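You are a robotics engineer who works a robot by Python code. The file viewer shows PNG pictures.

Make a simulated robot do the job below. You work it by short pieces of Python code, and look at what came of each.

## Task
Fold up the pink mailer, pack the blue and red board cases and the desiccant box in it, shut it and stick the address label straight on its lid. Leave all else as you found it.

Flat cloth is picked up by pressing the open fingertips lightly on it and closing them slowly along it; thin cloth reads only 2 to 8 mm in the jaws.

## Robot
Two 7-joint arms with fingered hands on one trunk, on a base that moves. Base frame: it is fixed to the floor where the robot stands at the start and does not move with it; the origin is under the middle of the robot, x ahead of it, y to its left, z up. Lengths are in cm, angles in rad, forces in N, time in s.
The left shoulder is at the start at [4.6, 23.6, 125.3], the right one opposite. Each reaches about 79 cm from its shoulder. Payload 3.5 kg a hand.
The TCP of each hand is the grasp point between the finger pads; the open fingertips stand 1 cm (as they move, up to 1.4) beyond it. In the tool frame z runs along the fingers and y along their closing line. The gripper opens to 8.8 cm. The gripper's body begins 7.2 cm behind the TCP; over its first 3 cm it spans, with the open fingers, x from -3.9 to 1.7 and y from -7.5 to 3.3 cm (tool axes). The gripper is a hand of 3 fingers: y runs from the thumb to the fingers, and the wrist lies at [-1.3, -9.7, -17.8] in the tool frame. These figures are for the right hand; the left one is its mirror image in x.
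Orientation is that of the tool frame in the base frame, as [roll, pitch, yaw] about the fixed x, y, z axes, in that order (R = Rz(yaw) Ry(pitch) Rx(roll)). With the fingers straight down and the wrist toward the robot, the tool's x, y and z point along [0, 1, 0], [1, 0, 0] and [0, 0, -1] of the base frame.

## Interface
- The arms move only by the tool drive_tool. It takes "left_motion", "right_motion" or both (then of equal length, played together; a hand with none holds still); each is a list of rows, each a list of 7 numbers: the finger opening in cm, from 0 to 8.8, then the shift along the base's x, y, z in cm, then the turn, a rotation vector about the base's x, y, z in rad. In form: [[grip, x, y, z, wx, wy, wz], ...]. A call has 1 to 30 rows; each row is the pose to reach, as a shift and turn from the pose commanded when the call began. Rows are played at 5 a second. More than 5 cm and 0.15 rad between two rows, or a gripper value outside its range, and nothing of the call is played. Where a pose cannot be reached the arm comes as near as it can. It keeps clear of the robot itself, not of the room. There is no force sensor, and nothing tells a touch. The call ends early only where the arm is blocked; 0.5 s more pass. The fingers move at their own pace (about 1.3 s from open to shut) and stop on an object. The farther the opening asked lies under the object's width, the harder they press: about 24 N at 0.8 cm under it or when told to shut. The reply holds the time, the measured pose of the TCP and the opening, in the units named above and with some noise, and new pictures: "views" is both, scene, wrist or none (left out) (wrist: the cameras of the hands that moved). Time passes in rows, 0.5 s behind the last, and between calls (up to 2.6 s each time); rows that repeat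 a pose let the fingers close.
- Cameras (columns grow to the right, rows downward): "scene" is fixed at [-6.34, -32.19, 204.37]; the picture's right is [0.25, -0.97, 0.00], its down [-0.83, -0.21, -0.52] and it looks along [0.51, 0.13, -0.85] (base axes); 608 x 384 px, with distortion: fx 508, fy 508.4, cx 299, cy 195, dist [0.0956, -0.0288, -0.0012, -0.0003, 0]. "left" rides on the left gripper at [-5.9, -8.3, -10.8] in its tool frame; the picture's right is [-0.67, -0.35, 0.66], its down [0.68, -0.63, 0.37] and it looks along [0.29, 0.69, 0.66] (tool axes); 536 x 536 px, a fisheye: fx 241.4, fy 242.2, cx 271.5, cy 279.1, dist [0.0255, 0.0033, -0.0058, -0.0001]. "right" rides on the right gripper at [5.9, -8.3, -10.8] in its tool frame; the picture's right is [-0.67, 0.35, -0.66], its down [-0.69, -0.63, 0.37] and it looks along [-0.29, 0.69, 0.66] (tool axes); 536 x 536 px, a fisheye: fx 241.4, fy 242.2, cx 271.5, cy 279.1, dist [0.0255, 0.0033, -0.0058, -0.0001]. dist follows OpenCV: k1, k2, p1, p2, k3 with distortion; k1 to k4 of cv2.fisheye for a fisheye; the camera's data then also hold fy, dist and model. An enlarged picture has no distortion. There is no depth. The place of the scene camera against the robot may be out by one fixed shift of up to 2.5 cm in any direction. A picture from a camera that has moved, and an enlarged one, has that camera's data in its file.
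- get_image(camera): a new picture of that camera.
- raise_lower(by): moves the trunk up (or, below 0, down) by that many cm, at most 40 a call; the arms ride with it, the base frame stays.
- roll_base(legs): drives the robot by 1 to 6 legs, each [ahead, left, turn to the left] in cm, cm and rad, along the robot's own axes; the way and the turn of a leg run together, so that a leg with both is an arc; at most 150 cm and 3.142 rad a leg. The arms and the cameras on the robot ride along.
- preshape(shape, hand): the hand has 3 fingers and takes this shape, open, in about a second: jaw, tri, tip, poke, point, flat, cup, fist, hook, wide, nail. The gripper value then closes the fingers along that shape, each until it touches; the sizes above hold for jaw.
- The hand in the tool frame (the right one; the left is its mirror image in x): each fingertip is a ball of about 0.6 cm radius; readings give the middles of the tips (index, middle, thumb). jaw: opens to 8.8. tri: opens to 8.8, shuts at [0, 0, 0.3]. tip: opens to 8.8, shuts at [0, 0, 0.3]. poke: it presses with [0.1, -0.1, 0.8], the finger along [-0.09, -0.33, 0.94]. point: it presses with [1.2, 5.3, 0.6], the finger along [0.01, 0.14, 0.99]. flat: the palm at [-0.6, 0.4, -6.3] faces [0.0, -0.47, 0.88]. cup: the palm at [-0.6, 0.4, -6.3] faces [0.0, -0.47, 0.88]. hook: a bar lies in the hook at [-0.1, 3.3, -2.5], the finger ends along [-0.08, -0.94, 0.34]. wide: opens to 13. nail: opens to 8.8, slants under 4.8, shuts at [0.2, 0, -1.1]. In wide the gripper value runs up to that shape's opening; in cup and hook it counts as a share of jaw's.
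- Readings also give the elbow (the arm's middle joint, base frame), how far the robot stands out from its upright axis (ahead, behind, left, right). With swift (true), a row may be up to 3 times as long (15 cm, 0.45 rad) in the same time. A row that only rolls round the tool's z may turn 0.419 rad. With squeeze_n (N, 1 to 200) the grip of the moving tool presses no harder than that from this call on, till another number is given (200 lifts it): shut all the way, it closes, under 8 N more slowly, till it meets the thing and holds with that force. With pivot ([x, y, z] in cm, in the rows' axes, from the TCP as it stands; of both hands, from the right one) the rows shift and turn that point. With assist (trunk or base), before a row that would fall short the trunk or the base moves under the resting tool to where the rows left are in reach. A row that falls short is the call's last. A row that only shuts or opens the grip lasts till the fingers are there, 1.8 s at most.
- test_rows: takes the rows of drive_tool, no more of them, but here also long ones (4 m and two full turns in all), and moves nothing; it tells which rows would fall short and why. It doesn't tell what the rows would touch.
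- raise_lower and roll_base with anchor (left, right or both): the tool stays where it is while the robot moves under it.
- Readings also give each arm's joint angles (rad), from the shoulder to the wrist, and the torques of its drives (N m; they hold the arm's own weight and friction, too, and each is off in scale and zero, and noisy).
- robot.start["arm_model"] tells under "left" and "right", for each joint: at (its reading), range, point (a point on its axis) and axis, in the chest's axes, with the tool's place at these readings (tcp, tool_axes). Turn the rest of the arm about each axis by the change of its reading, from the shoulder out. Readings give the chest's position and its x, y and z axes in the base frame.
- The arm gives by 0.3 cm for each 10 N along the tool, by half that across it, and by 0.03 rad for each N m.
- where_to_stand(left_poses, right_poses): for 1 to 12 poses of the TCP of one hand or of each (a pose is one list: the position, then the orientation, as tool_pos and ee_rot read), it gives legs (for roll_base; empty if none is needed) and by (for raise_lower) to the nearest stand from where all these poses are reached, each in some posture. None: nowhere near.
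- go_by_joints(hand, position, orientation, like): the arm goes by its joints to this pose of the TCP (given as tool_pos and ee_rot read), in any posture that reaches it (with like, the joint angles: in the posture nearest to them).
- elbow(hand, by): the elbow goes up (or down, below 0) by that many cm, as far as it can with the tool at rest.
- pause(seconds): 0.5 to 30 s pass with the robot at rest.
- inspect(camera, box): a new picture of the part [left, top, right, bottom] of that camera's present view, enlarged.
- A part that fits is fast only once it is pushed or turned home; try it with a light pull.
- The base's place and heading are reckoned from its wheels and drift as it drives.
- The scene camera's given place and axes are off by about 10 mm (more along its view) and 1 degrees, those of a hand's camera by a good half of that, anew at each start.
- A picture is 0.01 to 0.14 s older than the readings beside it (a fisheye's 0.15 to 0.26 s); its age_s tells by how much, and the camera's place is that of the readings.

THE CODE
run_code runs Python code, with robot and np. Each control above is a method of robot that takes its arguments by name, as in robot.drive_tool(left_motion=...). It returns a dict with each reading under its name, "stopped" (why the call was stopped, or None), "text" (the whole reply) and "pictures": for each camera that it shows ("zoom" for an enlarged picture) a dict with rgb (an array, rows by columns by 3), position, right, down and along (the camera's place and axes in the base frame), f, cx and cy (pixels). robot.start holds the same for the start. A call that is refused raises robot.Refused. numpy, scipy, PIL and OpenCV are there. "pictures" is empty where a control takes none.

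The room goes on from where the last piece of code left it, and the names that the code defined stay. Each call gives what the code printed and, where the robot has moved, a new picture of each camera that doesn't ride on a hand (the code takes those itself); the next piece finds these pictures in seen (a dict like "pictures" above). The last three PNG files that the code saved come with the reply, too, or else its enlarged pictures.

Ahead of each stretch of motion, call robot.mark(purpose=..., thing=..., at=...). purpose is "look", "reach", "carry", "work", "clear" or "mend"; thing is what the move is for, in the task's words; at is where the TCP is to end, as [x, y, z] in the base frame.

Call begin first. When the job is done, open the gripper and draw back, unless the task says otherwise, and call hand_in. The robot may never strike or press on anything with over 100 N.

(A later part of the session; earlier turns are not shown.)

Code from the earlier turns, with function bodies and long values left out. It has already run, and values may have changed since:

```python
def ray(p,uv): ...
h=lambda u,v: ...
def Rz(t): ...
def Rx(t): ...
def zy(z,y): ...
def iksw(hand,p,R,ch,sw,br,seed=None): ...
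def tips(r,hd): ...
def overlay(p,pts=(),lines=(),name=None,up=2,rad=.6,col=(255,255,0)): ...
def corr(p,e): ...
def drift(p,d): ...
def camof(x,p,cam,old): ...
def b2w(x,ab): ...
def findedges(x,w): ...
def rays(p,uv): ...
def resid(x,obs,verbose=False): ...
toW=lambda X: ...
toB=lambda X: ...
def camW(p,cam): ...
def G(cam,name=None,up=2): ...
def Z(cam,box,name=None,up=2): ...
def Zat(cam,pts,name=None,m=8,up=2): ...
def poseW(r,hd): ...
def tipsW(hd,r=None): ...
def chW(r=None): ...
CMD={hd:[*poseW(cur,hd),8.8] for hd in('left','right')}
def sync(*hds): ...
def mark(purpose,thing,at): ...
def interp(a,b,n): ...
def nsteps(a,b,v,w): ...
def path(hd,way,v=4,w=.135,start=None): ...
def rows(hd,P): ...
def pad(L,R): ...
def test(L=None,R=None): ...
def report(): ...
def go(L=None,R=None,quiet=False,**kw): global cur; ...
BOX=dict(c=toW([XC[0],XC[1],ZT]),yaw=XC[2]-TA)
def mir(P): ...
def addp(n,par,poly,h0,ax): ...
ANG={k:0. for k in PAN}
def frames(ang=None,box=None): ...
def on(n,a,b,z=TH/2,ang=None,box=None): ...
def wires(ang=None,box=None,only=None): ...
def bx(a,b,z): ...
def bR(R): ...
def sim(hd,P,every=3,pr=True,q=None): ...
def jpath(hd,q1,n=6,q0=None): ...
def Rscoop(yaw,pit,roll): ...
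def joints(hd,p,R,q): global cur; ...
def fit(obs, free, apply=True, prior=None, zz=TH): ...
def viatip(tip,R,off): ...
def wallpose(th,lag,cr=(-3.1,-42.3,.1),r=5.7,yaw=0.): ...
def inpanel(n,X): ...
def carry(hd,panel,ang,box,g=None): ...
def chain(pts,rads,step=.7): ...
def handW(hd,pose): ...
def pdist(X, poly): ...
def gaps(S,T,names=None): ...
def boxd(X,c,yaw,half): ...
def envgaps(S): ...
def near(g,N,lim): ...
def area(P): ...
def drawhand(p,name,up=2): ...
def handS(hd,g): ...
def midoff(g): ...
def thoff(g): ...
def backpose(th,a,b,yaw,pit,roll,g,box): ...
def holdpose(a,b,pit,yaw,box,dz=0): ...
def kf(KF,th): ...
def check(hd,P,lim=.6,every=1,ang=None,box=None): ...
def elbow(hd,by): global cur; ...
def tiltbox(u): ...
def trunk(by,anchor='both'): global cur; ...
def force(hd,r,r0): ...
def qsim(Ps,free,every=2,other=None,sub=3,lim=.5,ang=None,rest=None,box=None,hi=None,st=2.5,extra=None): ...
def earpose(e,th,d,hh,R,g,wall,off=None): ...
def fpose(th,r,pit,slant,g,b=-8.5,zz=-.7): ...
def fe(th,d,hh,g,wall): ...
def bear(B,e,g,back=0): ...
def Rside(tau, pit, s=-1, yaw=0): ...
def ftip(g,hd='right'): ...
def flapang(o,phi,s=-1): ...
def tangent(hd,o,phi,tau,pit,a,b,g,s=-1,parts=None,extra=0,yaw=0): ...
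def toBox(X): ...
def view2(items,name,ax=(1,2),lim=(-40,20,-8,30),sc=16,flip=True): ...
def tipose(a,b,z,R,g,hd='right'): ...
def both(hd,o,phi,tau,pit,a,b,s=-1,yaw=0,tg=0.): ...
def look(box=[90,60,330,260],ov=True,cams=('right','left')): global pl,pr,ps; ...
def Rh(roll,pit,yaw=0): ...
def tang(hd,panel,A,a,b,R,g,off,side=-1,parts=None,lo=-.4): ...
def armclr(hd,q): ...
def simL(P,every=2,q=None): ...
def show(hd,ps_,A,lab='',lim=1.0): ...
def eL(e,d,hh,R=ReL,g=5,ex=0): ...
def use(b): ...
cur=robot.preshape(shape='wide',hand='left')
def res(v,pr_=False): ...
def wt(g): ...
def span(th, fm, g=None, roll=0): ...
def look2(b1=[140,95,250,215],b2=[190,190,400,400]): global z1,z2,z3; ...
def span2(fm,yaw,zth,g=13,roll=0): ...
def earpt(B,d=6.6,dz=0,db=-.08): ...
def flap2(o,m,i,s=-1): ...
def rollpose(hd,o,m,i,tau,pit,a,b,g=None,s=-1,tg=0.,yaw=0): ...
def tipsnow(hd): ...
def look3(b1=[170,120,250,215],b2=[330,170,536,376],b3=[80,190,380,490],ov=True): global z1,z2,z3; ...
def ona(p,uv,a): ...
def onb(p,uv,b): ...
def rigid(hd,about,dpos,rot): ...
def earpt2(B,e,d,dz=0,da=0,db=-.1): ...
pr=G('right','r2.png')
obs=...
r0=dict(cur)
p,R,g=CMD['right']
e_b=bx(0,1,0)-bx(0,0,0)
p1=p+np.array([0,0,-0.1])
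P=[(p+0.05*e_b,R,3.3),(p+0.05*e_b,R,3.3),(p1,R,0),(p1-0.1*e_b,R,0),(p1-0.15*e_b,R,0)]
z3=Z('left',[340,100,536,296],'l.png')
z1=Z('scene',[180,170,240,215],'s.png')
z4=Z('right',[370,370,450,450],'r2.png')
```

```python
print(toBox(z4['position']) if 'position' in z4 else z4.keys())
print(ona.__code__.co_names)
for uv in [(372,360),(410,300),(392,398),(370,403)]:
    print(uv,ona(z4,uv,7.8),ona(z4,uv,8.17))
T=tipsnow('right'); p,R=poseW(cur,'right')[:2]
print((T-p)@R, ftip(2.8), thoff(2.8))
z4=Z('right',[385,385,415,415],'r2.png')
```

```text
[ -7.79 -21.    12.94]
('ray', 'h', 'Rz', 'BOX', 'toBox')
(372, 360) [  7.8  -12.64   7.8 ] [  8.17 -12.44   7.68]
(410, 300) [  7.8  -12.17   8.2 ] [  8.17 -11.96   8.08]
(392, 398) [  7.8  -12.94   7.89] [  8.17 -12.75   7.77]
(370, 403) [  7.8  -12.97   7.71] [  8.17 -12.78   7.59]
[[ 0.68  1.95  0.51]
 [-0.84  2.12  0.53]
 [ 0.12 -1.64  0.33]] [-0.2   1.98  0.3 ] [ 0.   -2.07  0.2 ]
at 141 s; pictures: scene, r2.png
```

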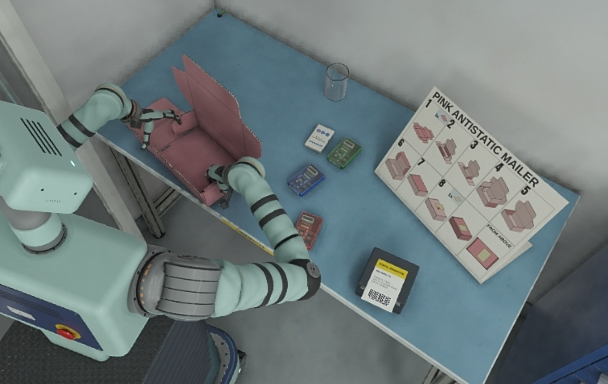

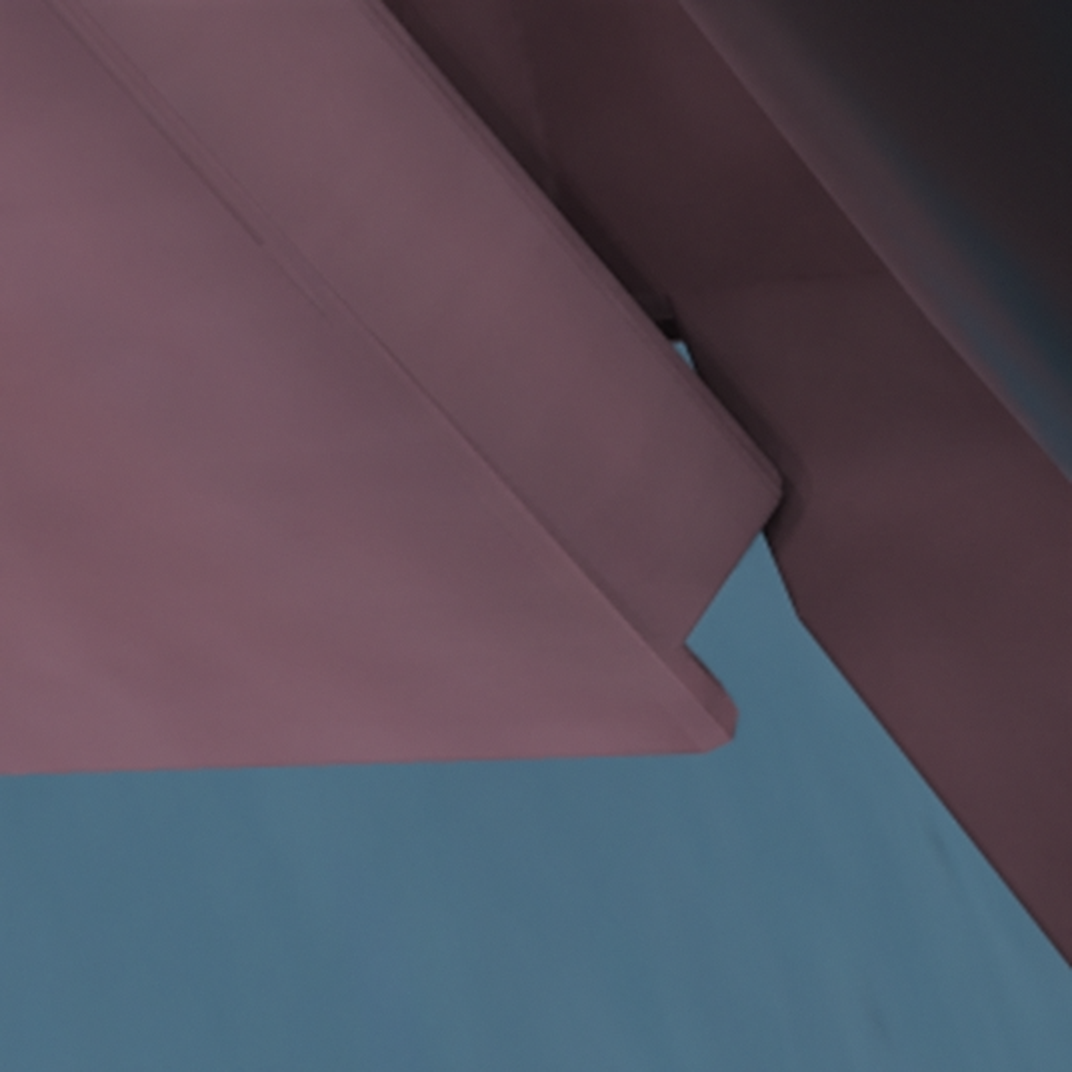

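```python
z2=Z('right',[270,110,410,250],'r.png')
z1=Z('scene',[135,95,205,150],'s.png')
z3=Z('left',[190,260,330,400],'l.png')
print(toBox(tipsnow('left')))
```

```text
[[  2.41  11.87   5.8 ]
 [  2.19  13.38   5.2 ]
 [-11.31   9.71   7.8 ]]
at 141 s; pictures: scene, r.png, s.png, l.png
```

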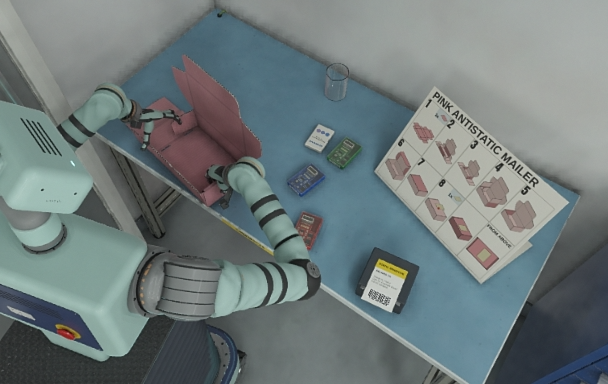

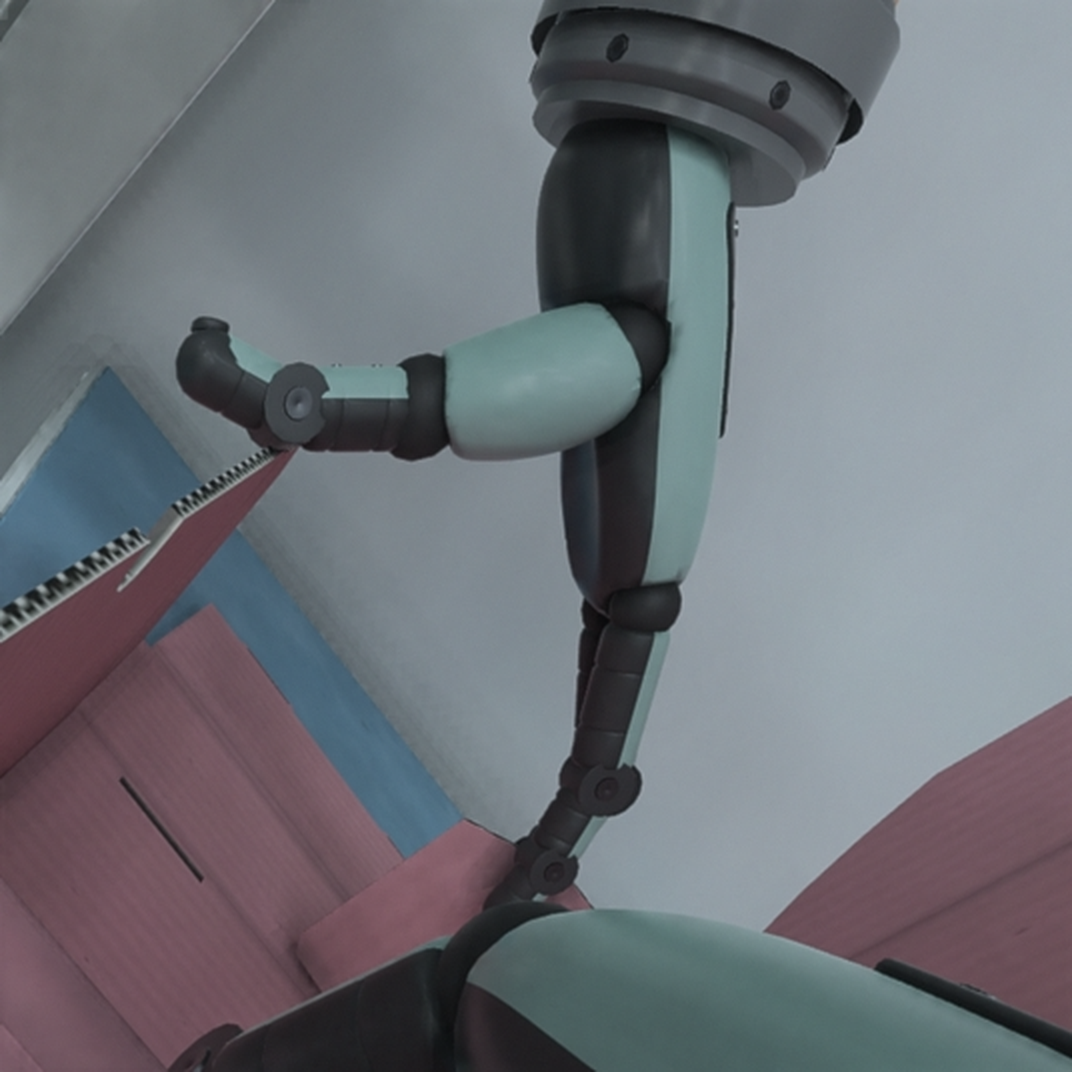

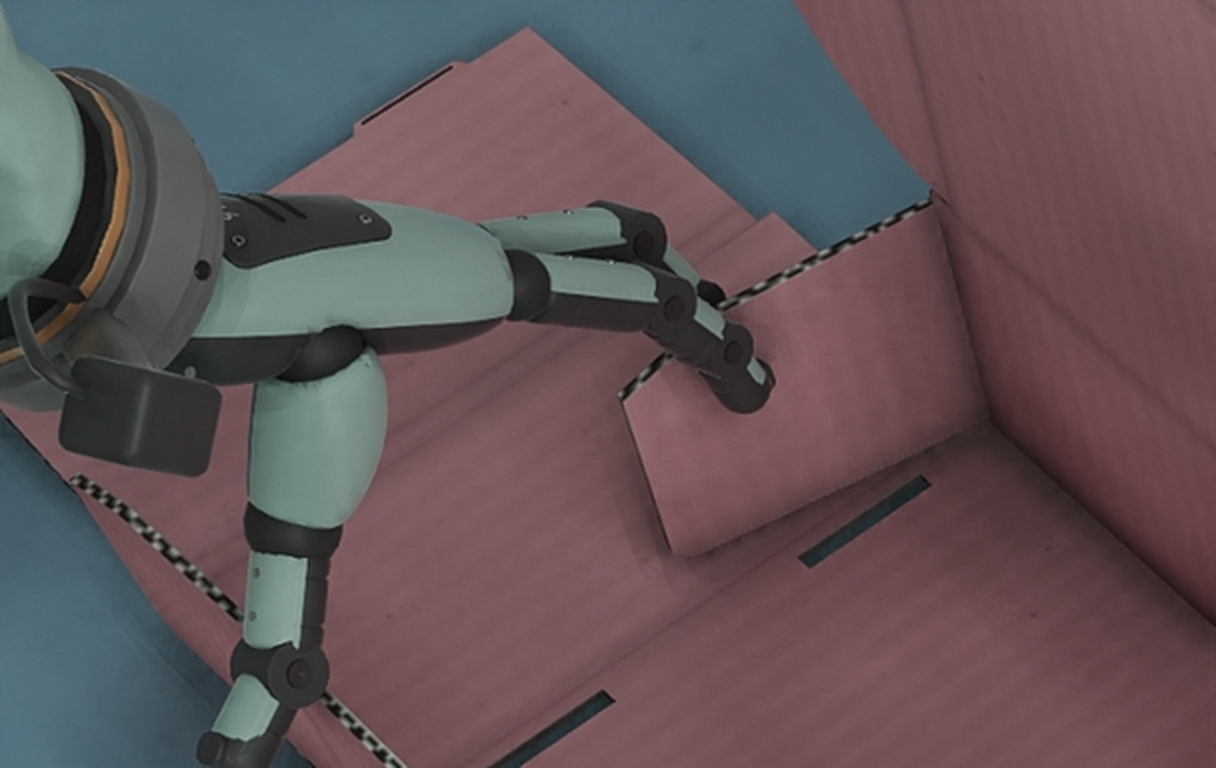

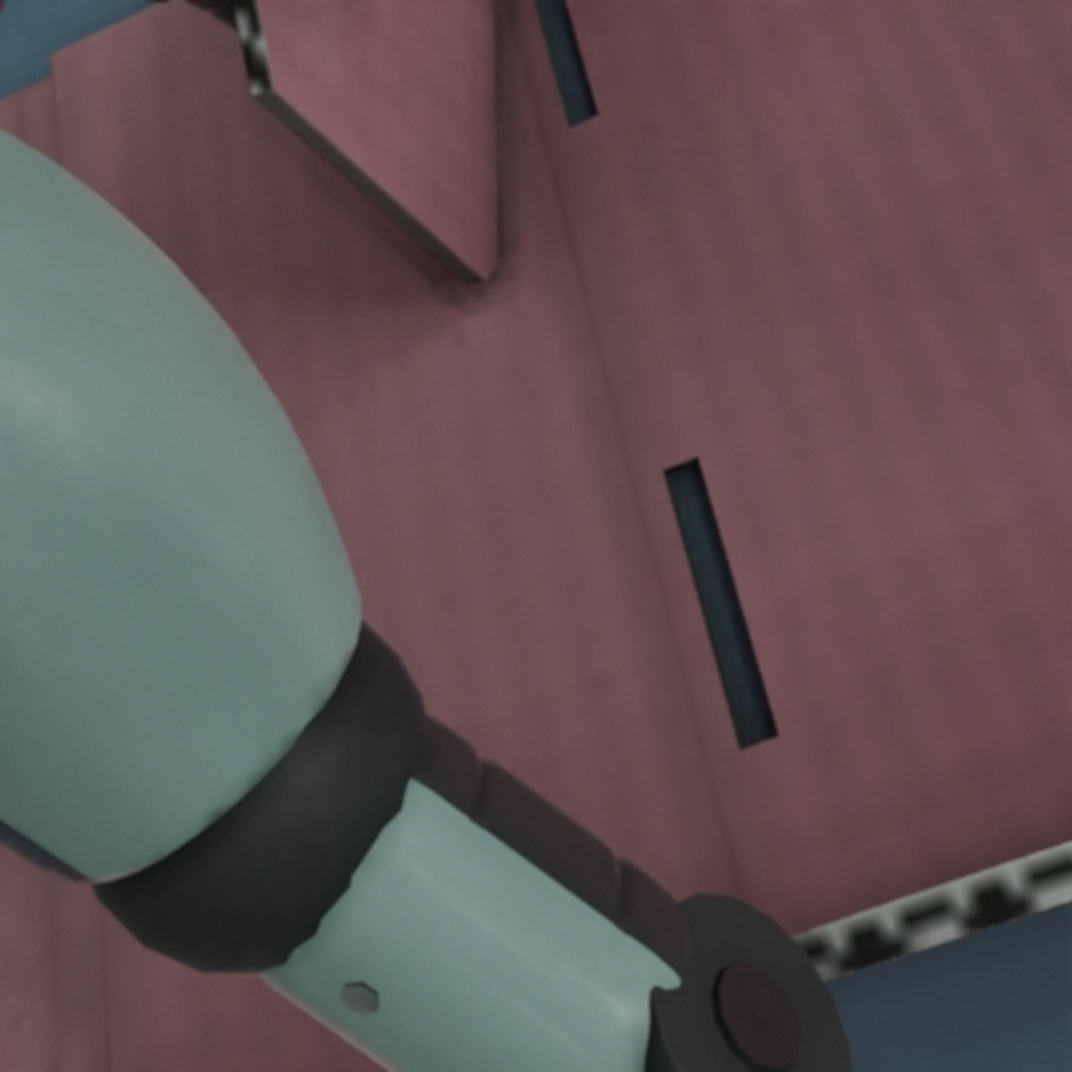

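```python
pL,RL=poseW(cur,'left')[:2]
def ontool(pic,uv,x):
    d=ray(pic,h(*uv)); o=pic['position']
    if isinstance(d,tuple): o,d=d
    ot=(o-pL)@RL; dt=d@RL
    t=(x-ot[0])/dt[0]
    return ot+t*dt
for nm,uv,x in [('MCP',(645,605),-0.9),('PIP',(607,788),-1.0),('DIP',(553,873),-0.95),('thIP',(296,403),-0.6),('thMCP',(425,407),-0.3),('thtip',(207,362),-0.2)]:
    t=ontool(z2,uv,x); print(nm,t,toBox(pL+RL@t))
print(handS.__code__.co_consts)
S=handS('left',8.8); print(np.array(S).shape if not isinstance(S,tuple) else [np.array(s).shape for s in S])
```

```text
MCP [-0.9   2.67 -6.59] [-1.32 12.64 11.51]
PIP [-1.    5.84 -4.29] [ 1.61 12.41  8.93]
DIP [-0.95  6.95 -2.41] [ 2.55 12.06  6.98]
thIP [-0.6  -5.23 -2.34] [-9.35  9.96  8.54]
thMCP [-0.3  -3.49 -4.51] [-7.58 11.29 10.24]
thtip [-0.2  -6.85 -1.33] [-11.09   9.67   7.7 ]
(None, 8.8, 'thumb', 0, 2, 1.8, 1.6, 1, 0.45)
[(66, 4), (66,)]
at 141 s; pictures: none, as the robot has not moved
```

```python
for s,nm in zip(*S): print(nm,np.round(s,2))
```

```text
index [-1.1  2.9 -6.5  0.9]
index [-1.06  3.1  -5.93  0.88]
index [-1.02  3.3  -5.37  0.85]
index [-0.98  3.5  -4.8   0.82]
index [-0.93  3.7  -4.23  0.8 ]
index [-0.89  3.9  -3.67  0.78]
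index [-0.85  4.1  -3.1   0.75]
index [-0.78  4.32 -2.5   0.73]
index [-0.72  4.53 -1.9   0.7 ]
index [-0.65  4.75 -1.3   0.68]
index [-0.6   4.8  -0.77  0.65]
index [-0.55  4.85 -0.25  0.63]
index [-0.5   4.9   0.28  0.6 ]
middle [ 1.3  2.9 -6.7  0.9]
middle [ 1.27  3.12 -6.1   0.88]
middle [ 1.23  3.33 -5.5   0.85]
middle [ 1.2   3.55 -4.9   0.82]
middle [ 1.17  3.77 -4.3   0.8 ]
middle [ 1.13  3.98 -3.7   0.78]
middle [ 1.1   4.2  -3.1   0.75]
middle [ 1.07  4.42 -2.5   0.73]
middle [ 1.03  4.63 -1.9   0.7 ]
middle [ 1.    4.85 -1.3   0.68]
middle [ 0.97  4.9  -0.77  0.65]
middle [ 0.93  4.95 -0.25  0.63]
middle [0.9  5.   0.28 0.6 ]
thumb [-0.1  -3.3  -4.4   1.15]
thumb [-0.08 -3.52 -3.88  1.08]
thumb [-0.06 -3.74 -3.36  1.01]
thumb [-0.04 -3.96 -2.84  0.94]
thumb [-0.02 -4.18 -2.32  0.87]
thumb [-0.  -4.4 -1.8  0.8]
thumb [-0.   -4.6  -1.13  0.74]
thumb [-0.   -4.8  -0.47  0.68]
thumb [-0.   -5.    0.2   0.62]
thenar [-0.2 -2.3 -6.2  1.8]
palm [-0.6  2.2 -7.4  1.2]
palm [-0.49  1.27 -7.91  1.27]
palm [-0.37  0.34 -8.43  1.34]
palm [-0.26 -0.59 -8.94  1.41]
palm [-0.14 -1.51 -9.46  1.49]
palm [-0.03 -2.44 -9.97  1.56]
palm [  0.09  -3.37 -10.49   1.63]
palm [  0.2  -4.3 -11.    1.7]
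palm [ 1.1  2.2 -7.4  1.2]
palm [ 1.21  1.27 -7.91  1.27]
palm [ 1.33  0.34 -8.43  1.34]
palm [ 1.44 -0.59 -8.94  1.41]
palm [ 1.56 -1.51 -9.46  1.49]
palm [ 1.67 -2.44 -9.97  1.56]
palm [  1.79  -3.37 -10.49   1.63]
palm [  1.9  -4.3 -11.    1.7]
flange [ -1.3   -6.2  -13.15   1.5 ]
flange [ -0.8   -4.98 -14.07   1.5 ]
flange [  0.49  -4.22 -14.63   1.5 ]
flange [  2.1   -4.22 -14.63   1.5 ]
flange [  3.4   -4.98 -14.07   1.5 ]
flange [  3.9   -6.2  -13.15   1.5 ]
flange [  3.41  -7.42 -12.24   1.5 ]
flange [  2.11  -8.18 -11.67   1.5 ]
flange [  0.5   -8.18 -11.67   1.5 ]
flange [ -0.8   -7.43 -12.23   1.5 ]
wrist [  1.3  -8.6 -16.3   4.4]
wrist [  1.3 -10.  -18.2   4.8]
cam [ -6.1  -8.8 -11.3   1.7]
cam [ -4.2  -8.2 -12.8   0.9]
at 141 s; pictures: none, as the robot has not moved
```

```python
def thchain(g):
    t=wt(g)[2]; u=(t[1]+7.13)/(7.13-5.0)
    ip=np.array([0,-5.23,-2.34])*(1-u)+u*np.array([0,-4.4,-1.8])
    mc=np.array([0,-3.49,-4.51])*(1-u)+u*np.array([0,-3.3,-4.4])
    return mc,ip,t
def thgap(p,R,g,F):
    mc,ip,t=thchain(g)
    best=(9,None)
    A=dict(ANG); A['F']=F
    for (q0,q1,r0_,r1_) in [(mc,ip,0.75,0.72),(ip,t,0.72,0.6)]:
        for s in np.linspace(0,1,21):
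            X=toBox(p+R@(q0+(q1-q0)*s)); r=r0_+(r1_-r0_)*s
            for zz in (0.0,0.2):
                E=toBox(on('F',-15.8,X[1],zz,ang=A))
                d=np.hypot(X[0]-E[0],X[2]-E[2])-r
                if d<best[0]: best=(d,np.round(X,2),np.round(np.degrees(np.arctan2(E[0]-X[0],X[2]-E[2])),0))
    return best
print(thgap(pL,RL,13,83.5))
fm0=pL+RL@wt(13)[:2].mean(0)
def hook(g,dp,dz=0):
    R=RL@Rx(np.radians(dp)); return fm0+np.array([0,0,dz])-R@wt(g)[:2].mean(0),R
for g,F in [(13,83.5),(12.5,85),(12,88),(11.5,90.5),(11,90.5)]:
    for dp in [-3,-2,-1,0,1,2,3]:
        p,R=hook(g,dp); print(g,F,dp,thgap(p,R,g,F),toBox(p+R@wt(g)[2]))
```

```text
(np.float64(0.054026818375335295), array([-9.49, 10.51,  8.35]), np.float64(28.0))
13 83.5 -3 (np.float64(-0.3369582771518127), array([-9.41, 10.39,  7.94]), np.float64(45.0)) [-11.45   9.55   6.94]
13 83.5 -2 (np.float64(-0.21802034371363577), array([-9.47, 10.41,  8.05]), np.float64(41.0)) [-11.44   9.63   7.18]
13 83.5 -1 (np.float64(-0.09584608574039388), array([-9.53, 10.43,  8.15]), np.float64(39.0)) [-11.43   9.71   7.41]
13 83.5 0 (np.float64(0.054026818375335295), array([-9.49, 10.51,  8.35]), np.float64(28.0)) [-11.41   9.79   7.65]
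13 83.5 1 (np.float64(0.22177757388795805), array([-9.46, 10.58,  8.55]), np.float64(20.0)) [-11.39   9.87   7.88]
13 83.5 2 (np.float64(0.39923455887424075), array([-9.42, 10.66,  8.75]), np.float64(15.0)) [-11.36   9.96   8.11]
13 83.5 3 (np.float64(0.5805389410369617), array([-9.47, 10.7 ,  8.92]), np.float64(15.0)) [-11.33  10.04   8.34]
12.5 85 -3 (np.float64(-0.3173970427362198), array([-9.22, 10.52,  7.98]), np.float64(45.0)) [-11.07   9.7    6.92]
12.5 85 -2 (np.float64(-0.2048725153257689), array([-9.27, 10.53,  8.08]), np.float64(41.0)) [-11.06   9.78   7.15]
12.5 85 -1 (np.float64(-0.06075104733786174), array([-9.24, 10.61,  8.28]), np.float64(28.0)) [-11.05   9.86   7.38]
12.5 85 0 (np.float64(0.10410674619182925), array([-9.21, 10.68,  8.47]), np.float64(19.0)) [-11.03   9.94   7.61]
12.5 85 1 (np.float64(0.27131757276776336), array([-9.26, 10.72,  8.62]), np.float64(19.0)) [-11.01  10.02   7.83]
12.5 85 2 (np.float64(0.44012465711802307), array([-9.31, 10.76,  8.78]), np.float64(19.0)) [-10.98  10.1    8.06]
12.5 85 3 (np.float64(0.6104973216309344), array([-9.36, 10.8 ,  8.93]), np.float64(19.0)) [-10.95  10.18   8.28]
12 88 -3 (np.float64(-0.2032668338876903), array([-8.97, 10.62,  8.  ]), np.float64(57.0)) [-10.6    9.84   6.87]
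12 88 -2 (np.float64(-0.10040951629435835), array([-8.94, 10.69,  8.19]), np.float64(41.0)) [-10.59   9.91   7.09]
12 88 -1 (np.float64(0.03599943905926162), array([-8.9 , 10.76,  8.38]), np.float64(29.0)) [-10.58   9.99   7.31]
12 88 0 (np.float64(0.18446791436232124), array([-8.95, 10.8 ,  8.52]), np.float64(28.0)) [-10.56  10.06   7.53]
12 88 1 (np.float64(0.3347793742919354), array([-9.  , 10.83,  8.66]), np.float64(26.0)) [-10.54  10.14   7.75]
12 88 2 (np.float64(0.4868136428824408), array([-9.04, 10.87,  8.8 ]), np.float64(25.0)) [-10.52  10.22   7.97]
12 88 3 (np.float64(0.640495732797079), array([-9.08, 10.9 ,  8.94]), np.float64(24.0)) [-10.49  10.3    8.18]
11.5 90.5 -3 (np.float64(-0.15634576650894672), array([-8.62, 10.77,  8.12]), np.float64(47.0)) [-10.09   9.97   6.81]
11.5 90.5 -2 (np.float64(-0.03701407992688943), array([-8.58, 10.84,  8.3 ]), np.float64(34.0)) [-10.08  10.04   7.02]
11.5 90.5 -1 (np.float64(0.0898417429814714), array([-8.7 , 10.83,  8.36]), np.float64(38.0)) [-10.07  10.11   7.23]
11.5 90.5 0 (np.float64(0.21872629100233454), array([-8.74, 10.86,  8.48]), np.float64(35.0)) [-10.06  10.18   7.44]
11.5 90.5 1 (np.float64(0.35039574091211545), array([-8.78, 10.89,  8.61]), np.float64(33.0)) [-10.04  10.26   7.65]
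11.5 90.5 2 (np.float64(0.4844425584464904), array([-8.81, 10.93,  8.73]), np.float64(31.0)) [-10.01  10.33   7.86]
11.5 90.5 3 (np.float64(0.6206065496148332), array([-8.85, 10.96,  8.86]), np.float64(30.0)) [-9.99 10.41  8.07]
11 90.5 -3 (np.float64(-0.34125021047895204), array([-8.46, 10.79,  7.98]), np.float64(46.0)) [-9.59 10.09  6.74]
11 90.5 -2 (np.float64(-0.2298300708795678), array([-8.5 , 10.81,  8.09]), np.float64(39.0)) [-9.58 10.16  6.94]
11 90.5 -1 (np.float64(-0.117410757835818), array([-8.6 , 10.8 ,  8.13]), np.float64(45.0)) [-9.57 10.23  7.15]
11 90.5 0 (np.float64(-0.0024063179354100184), array([-8.64, 10.83,  8.25]), np.float64(40.0)) [-9.55 10.3   7.35]
11 90.5 1 (np.float64(0.11682318041940565), array([-8.67, 10.86,  8.36]), np.float64(37.0)) [-9.53 10.37  7.55]
11 90.5 2 (np.float64(0.23607833099879671), array([-8.78, 10.85,  8.42]), np.float64(40.0)) [-9.51 10.45  7.75]
11 90.5 3 (np.float64(0.358645642248967), array([-8.82, 10.88,  8.54]), np.float64(37.0)) [-9.48 10.52  7.95]
at 141 s; pictures: none, as the robot has not moved
```

```python
r0=dict(cur)
pc,Rc,_=CMD['left']
def Lcmd(g,dp):
    p,R=hook(g,dp); return (pc+(p-pL), R@RL.T@Rc, g)
L=[Lcmd(13,-0.3),Lcmd(13,-0.8),Lcmd(12.5,-1.3),Lcmd(12.5,-1.5),Lcmd(12,-2.2),Lcmd(12,-2.3),Lcmd(11.5,-3),Lcmd(11.5,-3)]
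p,R,g=CMD['right']
P=[(p+0.1*e_b,R,3.25)]*8
mark('work','pink mailer: front wall upright',L[-1][0])
go(L=L,R=P)
print(force('left',cur,r0),force('right',cur,r0))
print(toBox(tipsnow('left')),toBox(tipsnow('right')))
z2=Z('right',[190,110,410,330],'r.png')
z1=Z('scene',[135,95,245,215],'s.png')
z3=Z('left',[340,100,536,296],'l.png')
```

```text
msg ["left joints allow a turn about the tool's z of: [1.745, -2.269]", "right joints allow a turn about the tool's z of: [1.745, -4.189]"]
t 143.4
  left W [  8.3  -29.63   5.92] err [ 0.17 -0.11  0.28] [-0.1  0.2 -0.2] open 12.47 elb [-27. -18.  15.] 
     q [0.611, 0.476, -0.312, 1.648, 1.197, -1.583, 0.887] tq [10.02, 3.54, 2.82, 3.67, -0.25, 0.26, -0.01]
  right W [  4.95 -52.31   3.45] err [0.08 0.05 0.01] [-0.   0.1 -0.2] open 3.19 elb [ -9. -89.  17.] 
     q [0.607, 0.661, -0.688, 1.854, 1.372, -1.204, 0.033] tq [7.23, 6.49, 4.29, 2.6, 0.02, -0.07, -0.2]
[ 0.21 -0.5  -0.25] [-0.89 -2.14 -1.73]
[[  2.7   12.17   6.  ]
 [  2.64  13.78   5.6 ]
 [-10.25   9.9    7.3 ]] [[ -3.61  -9.52   3.3 ]
 [ -2.22  -9.48   3.3 ]
 [ -3.02 -13.51   3.  ]]
at 143 s; pictures: scene, r.png, s.png, l.png
```

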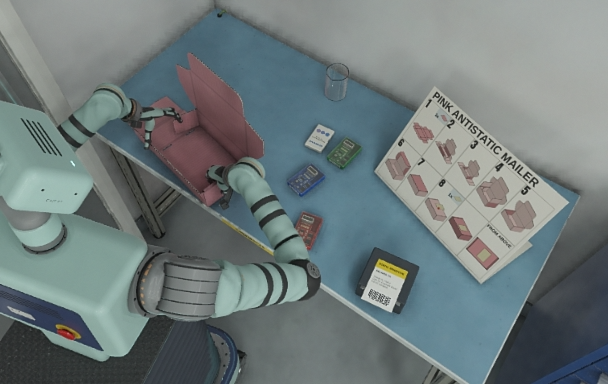

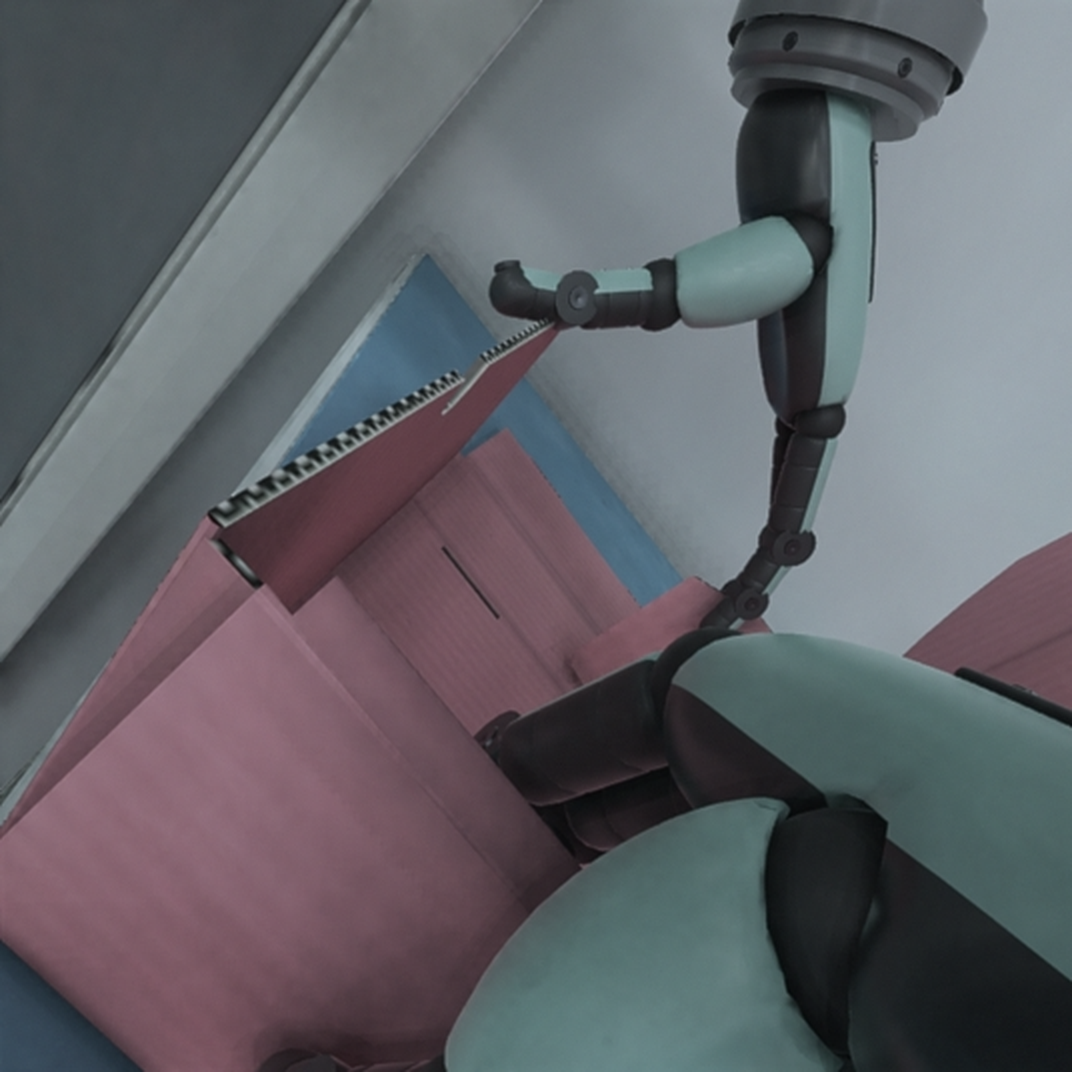

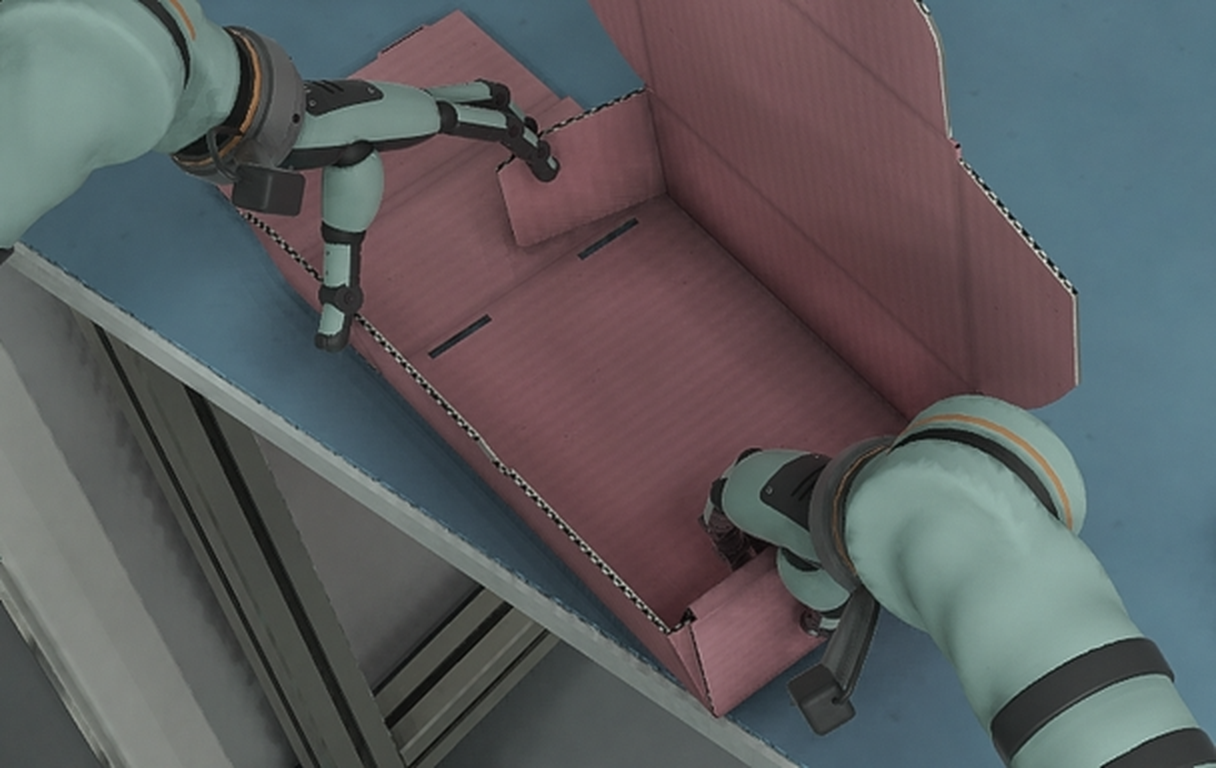

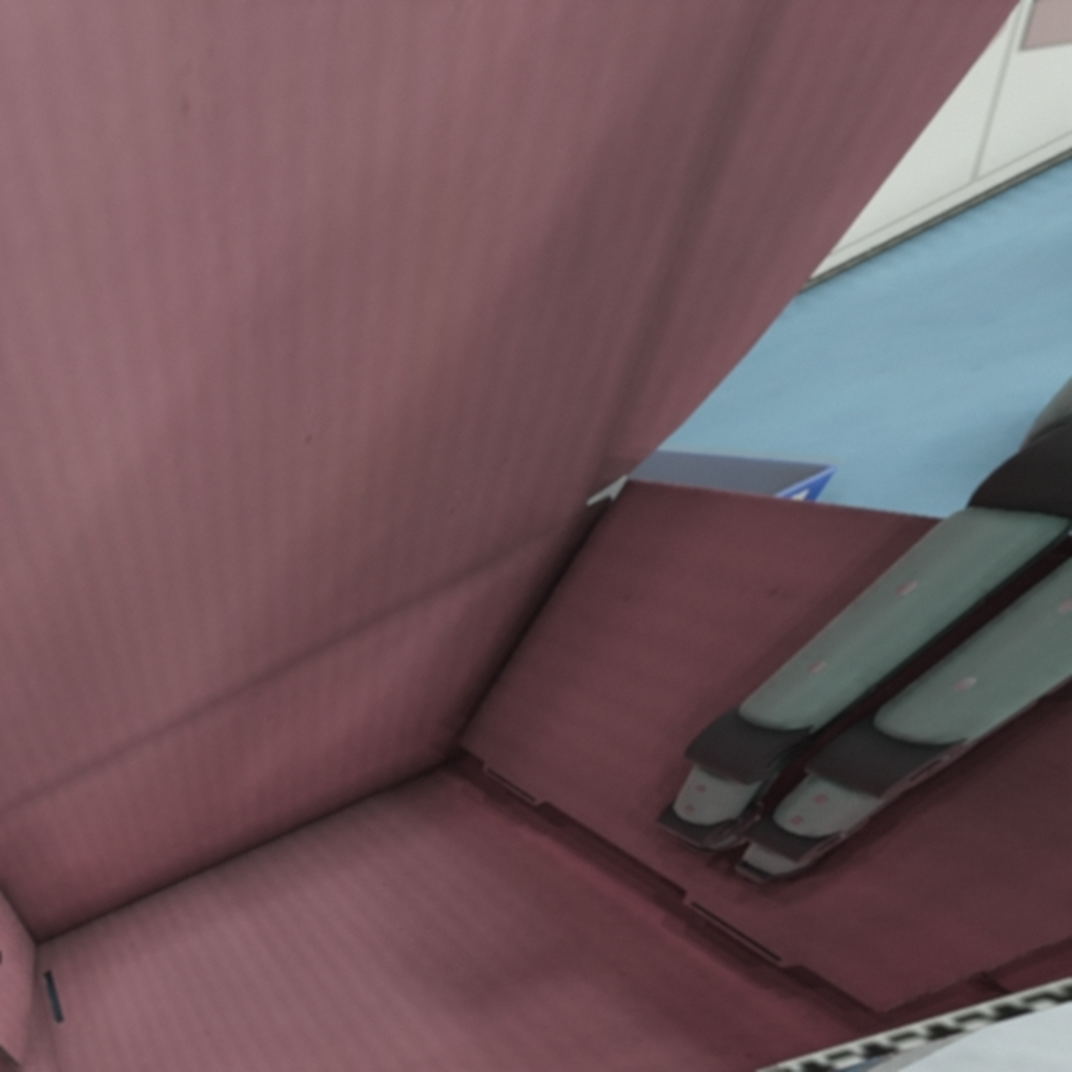

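```python
pL2,RL2=poseW(cur,'left')[:2]
print((tipsnow('left')-pL2)@RL2)
print(toBox(pL2))
z5=Z('right',[270,130,350,210],'r.png')
z6=Z('scene',[140,125,180,160],'s.png')
z7=Z('left',[230,310,330,410],'l.png')
for uv in [(212,516),(224,528)]: print(onb(z2,uv,-12.28))
```

```text
[[-0.47  6.61 -0.64]
 [ 1.15  6.93 -0.79]
 [ 0.01 -6.59 -0.75]]
[-3.86 11.02  5.92]
[ -8.94 -12.28   7.75]
[ -8.77 -12.28   7.76]
at 143 s; pictures: scene, r.png, s.png, l.png
```

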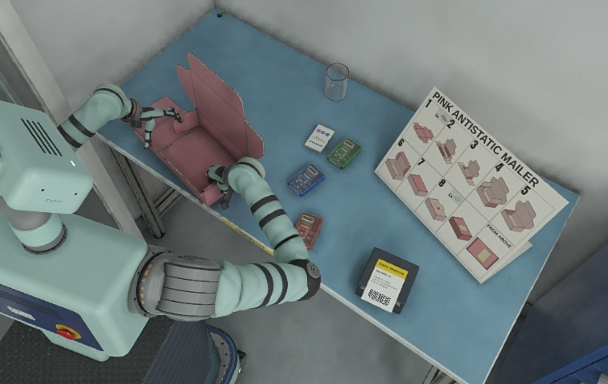

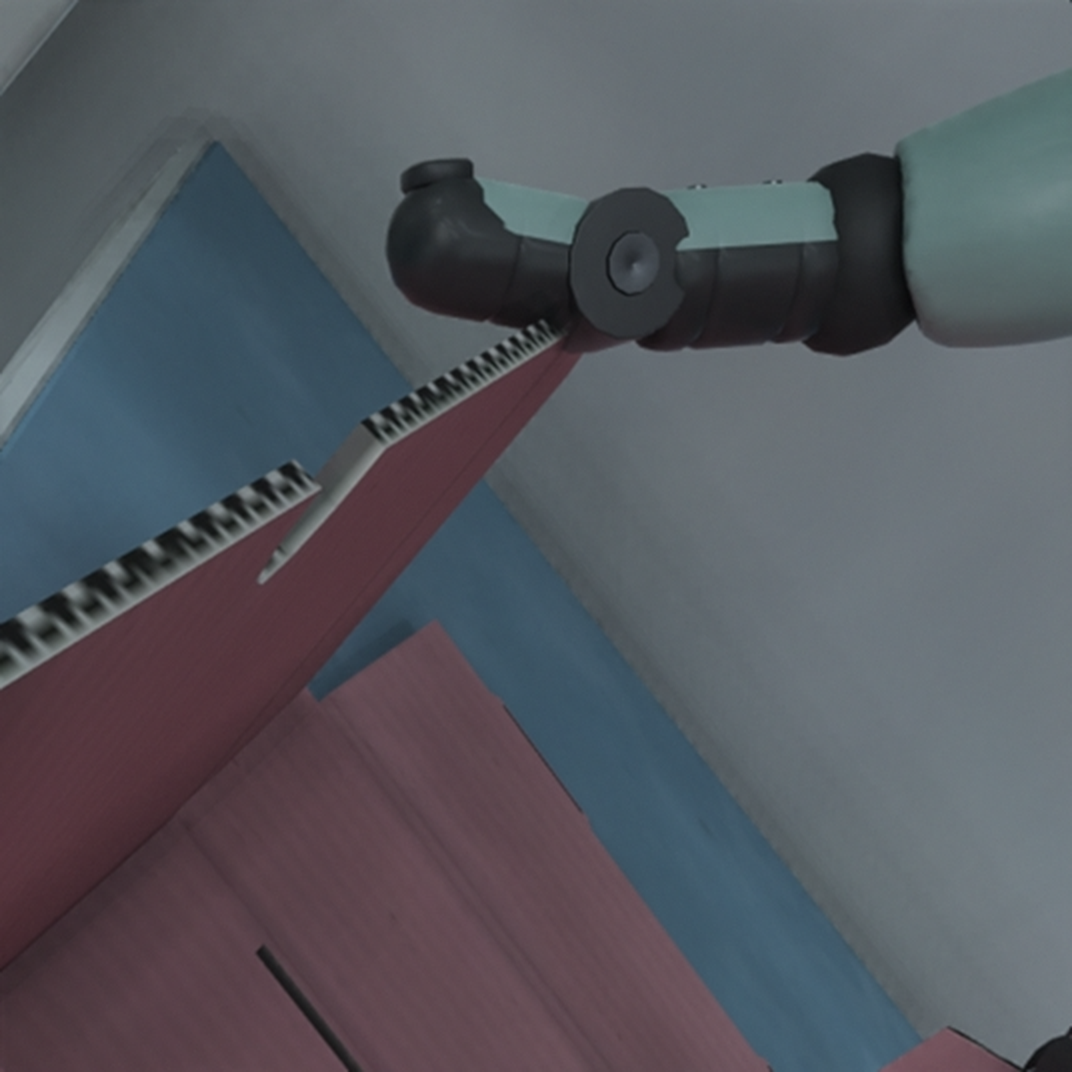

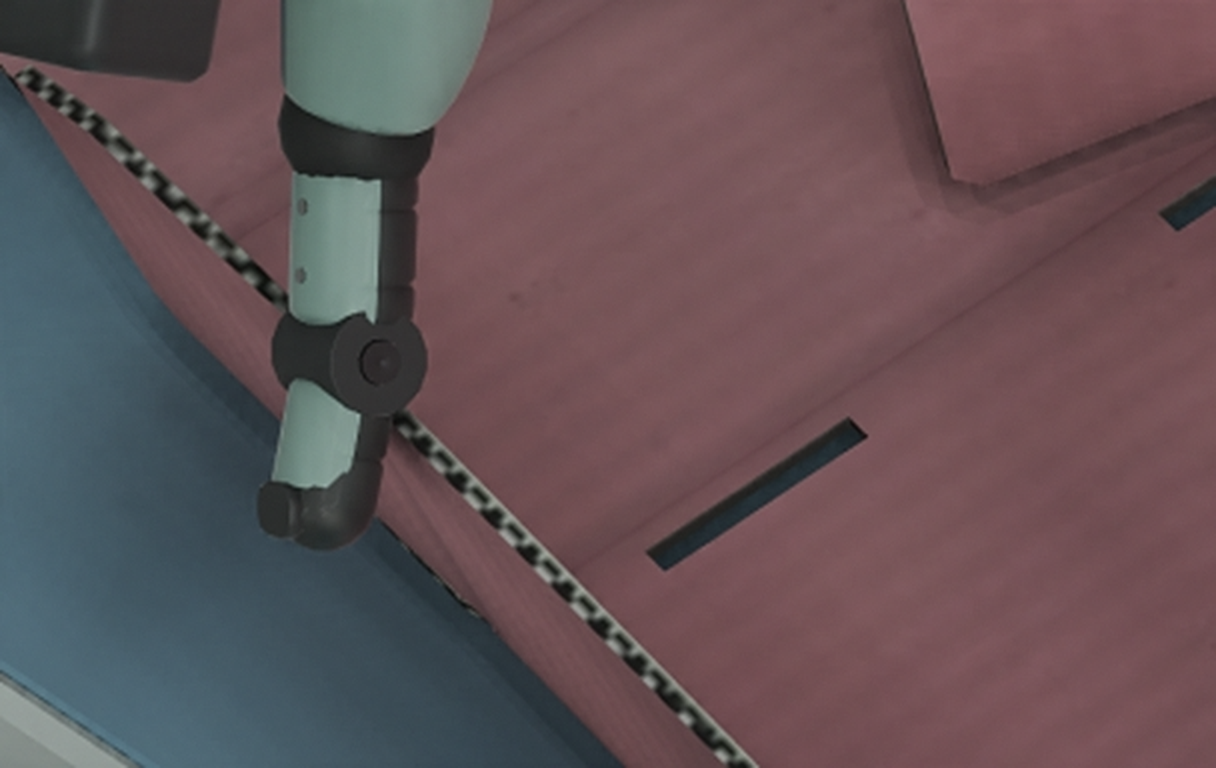

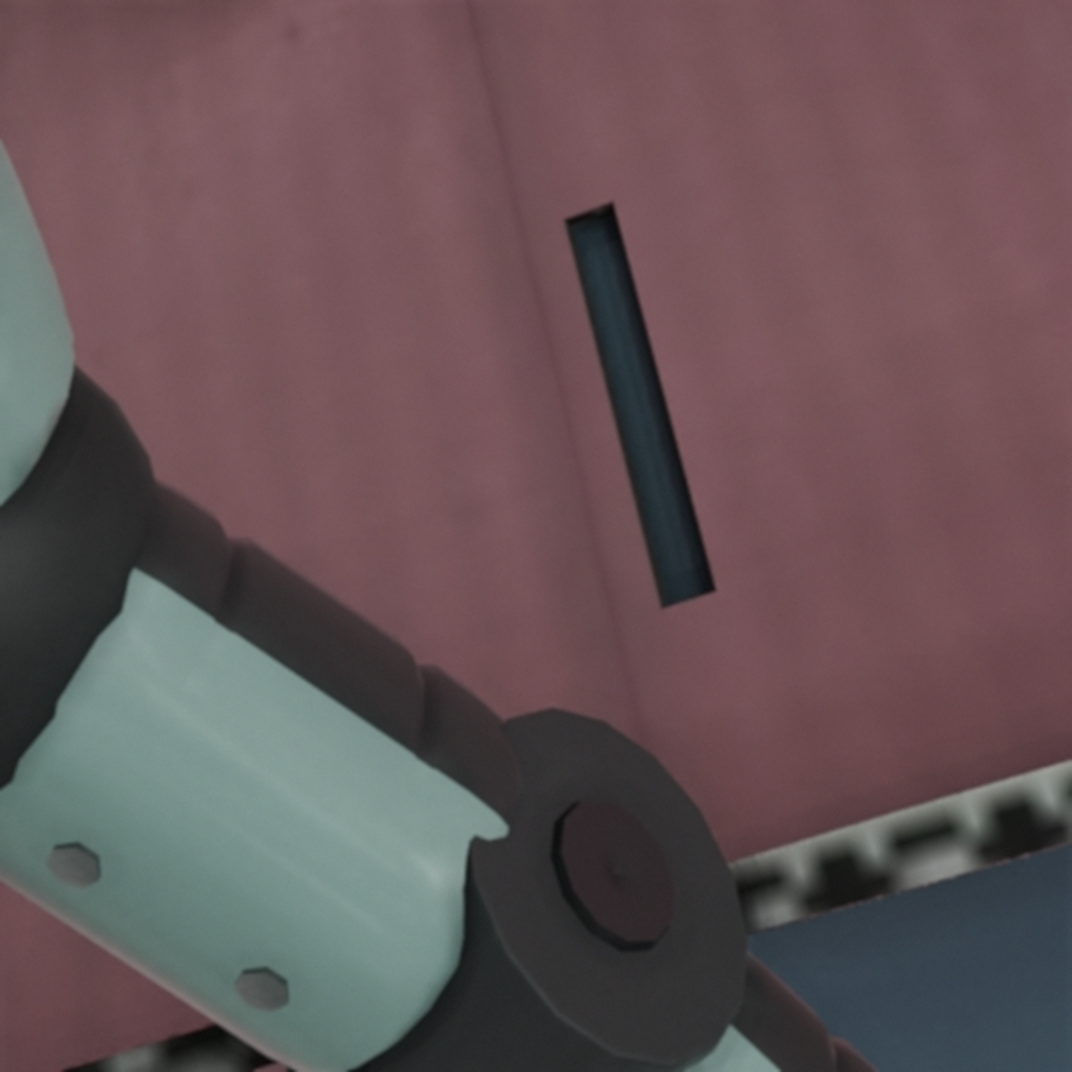

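```python
r0=dict(cur)
pc,Rc,gc=CMD['left']
fk_=tipsnow('left')[:2].mean(0)+np.array([0,0,1.0])
e_a=bx(1,0,0)-bx(0,0,0)
L=[]
for k in range(1,7):
    u=k/6
    dR=Rz(np.radians(6*u))@Rc@Rx(np.radians(-2.0*u))@Rc.T
    p=fk_+dR@(pc-fk_)+u*(0.1*e_a-0.5*e_b+np.array([0,0,-0.3]))
    L.append((p,dR@Rc,11.5))
print(toBox(L[-1][0]+(pL2-pc)+L[-1][1]@((tipsnow('left')-pL2)@RL2)[2]))
simL(L,every=3)
```

```text
[-9.71  7.89  6.53]
  2 [ 0.59  0.45 -0.32  1.67  1.11 -1.56  0.94] err 0.0 elb [-28. -18.  15.] wr [ -1. -24.  23.] handle 7.9 post 13.4 maxl -18.3
  5 [ 0.57  0.43 -0.33  1.7   1.03 -1.55  1.01] err 0.0 elb [-28. -19.  14.] wr [ -1. -25.  22.] handle 8.9 post 14.5 maxl -19.0
at 143 s; pictures: scene
```

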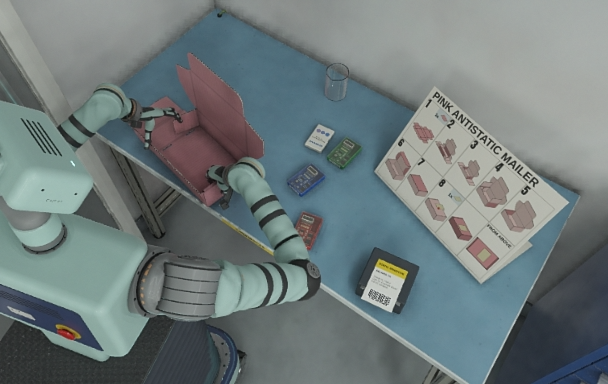

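```python
L=[]
for k in range(1,7):
    u=k/6
    dR=Rz(np.radians(6*u))@Rc@Rx(np.radians(-1.3*u))@Rc.T
    p=fk_+dR@(pc-fk_)+u*(0.1*e_a-0.5*e_b+np.array([0,0,-0.3]))
    L.append((p,dR@Rc,11.5))
mark('work','pink mailer: front wall upright',L[-1][0])
go(L=L)
print(force('left',cur,r0),force('right',cur,r0))
print(toBox(tipsnow('left')),toBox(tipsnow('right')))
z2=Z('right',[190,110,410,330],'r.png')
z1=Z('scene',[135,95,245,215],'s.png')
z3=Z('left',[340,100,536,296],'l.png')
```

```text
msg ["left joints allow a turn about the tool's z of: [2.094, -1.745]"]
t 145.2
  left W [  8.52 -30.87   5.38] err [ 0.24 -0.08  0.19] [ 0.2 -0.2 -0.1] open 11.65 elb [-28. -19.  14.] 
     q [0.578, 0.435, -0.333, 1.703, 1.049, -1.567, 1.021] tq [9.67, 1.73, 1.46, 3.3, 0.08, 0.04, 0.17]
  right W [  4.96 -52.33   3.43] err [ 0.09  0.03 -0.01] [-0.   0.1 -0.2] open 3.2 elb [ -8. -89.  17.] 
     q [0.607, 0.661, -0.688, 1.852, 1.374, -1.206, 0.033] tq [8.12, 5.15, 4.56, 2.93, 0.06, 0.21, -0.09]
[-2.2   3.31  3.09] [-1.05 -3.61  0.23]
[[ 2.45 11.43  5.5 ]
 [ 2.31 12.99  5.  ]
 [-9.19  8.2   6.2 ]] [[ -3.61  -9.52   3.3 ]
 [ -2.22  -9.48   3.3 ]
 [ -2.95 -13.81   3.  ]]
at 145 s; pictures: scene, r.png, s.png, l.png
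```

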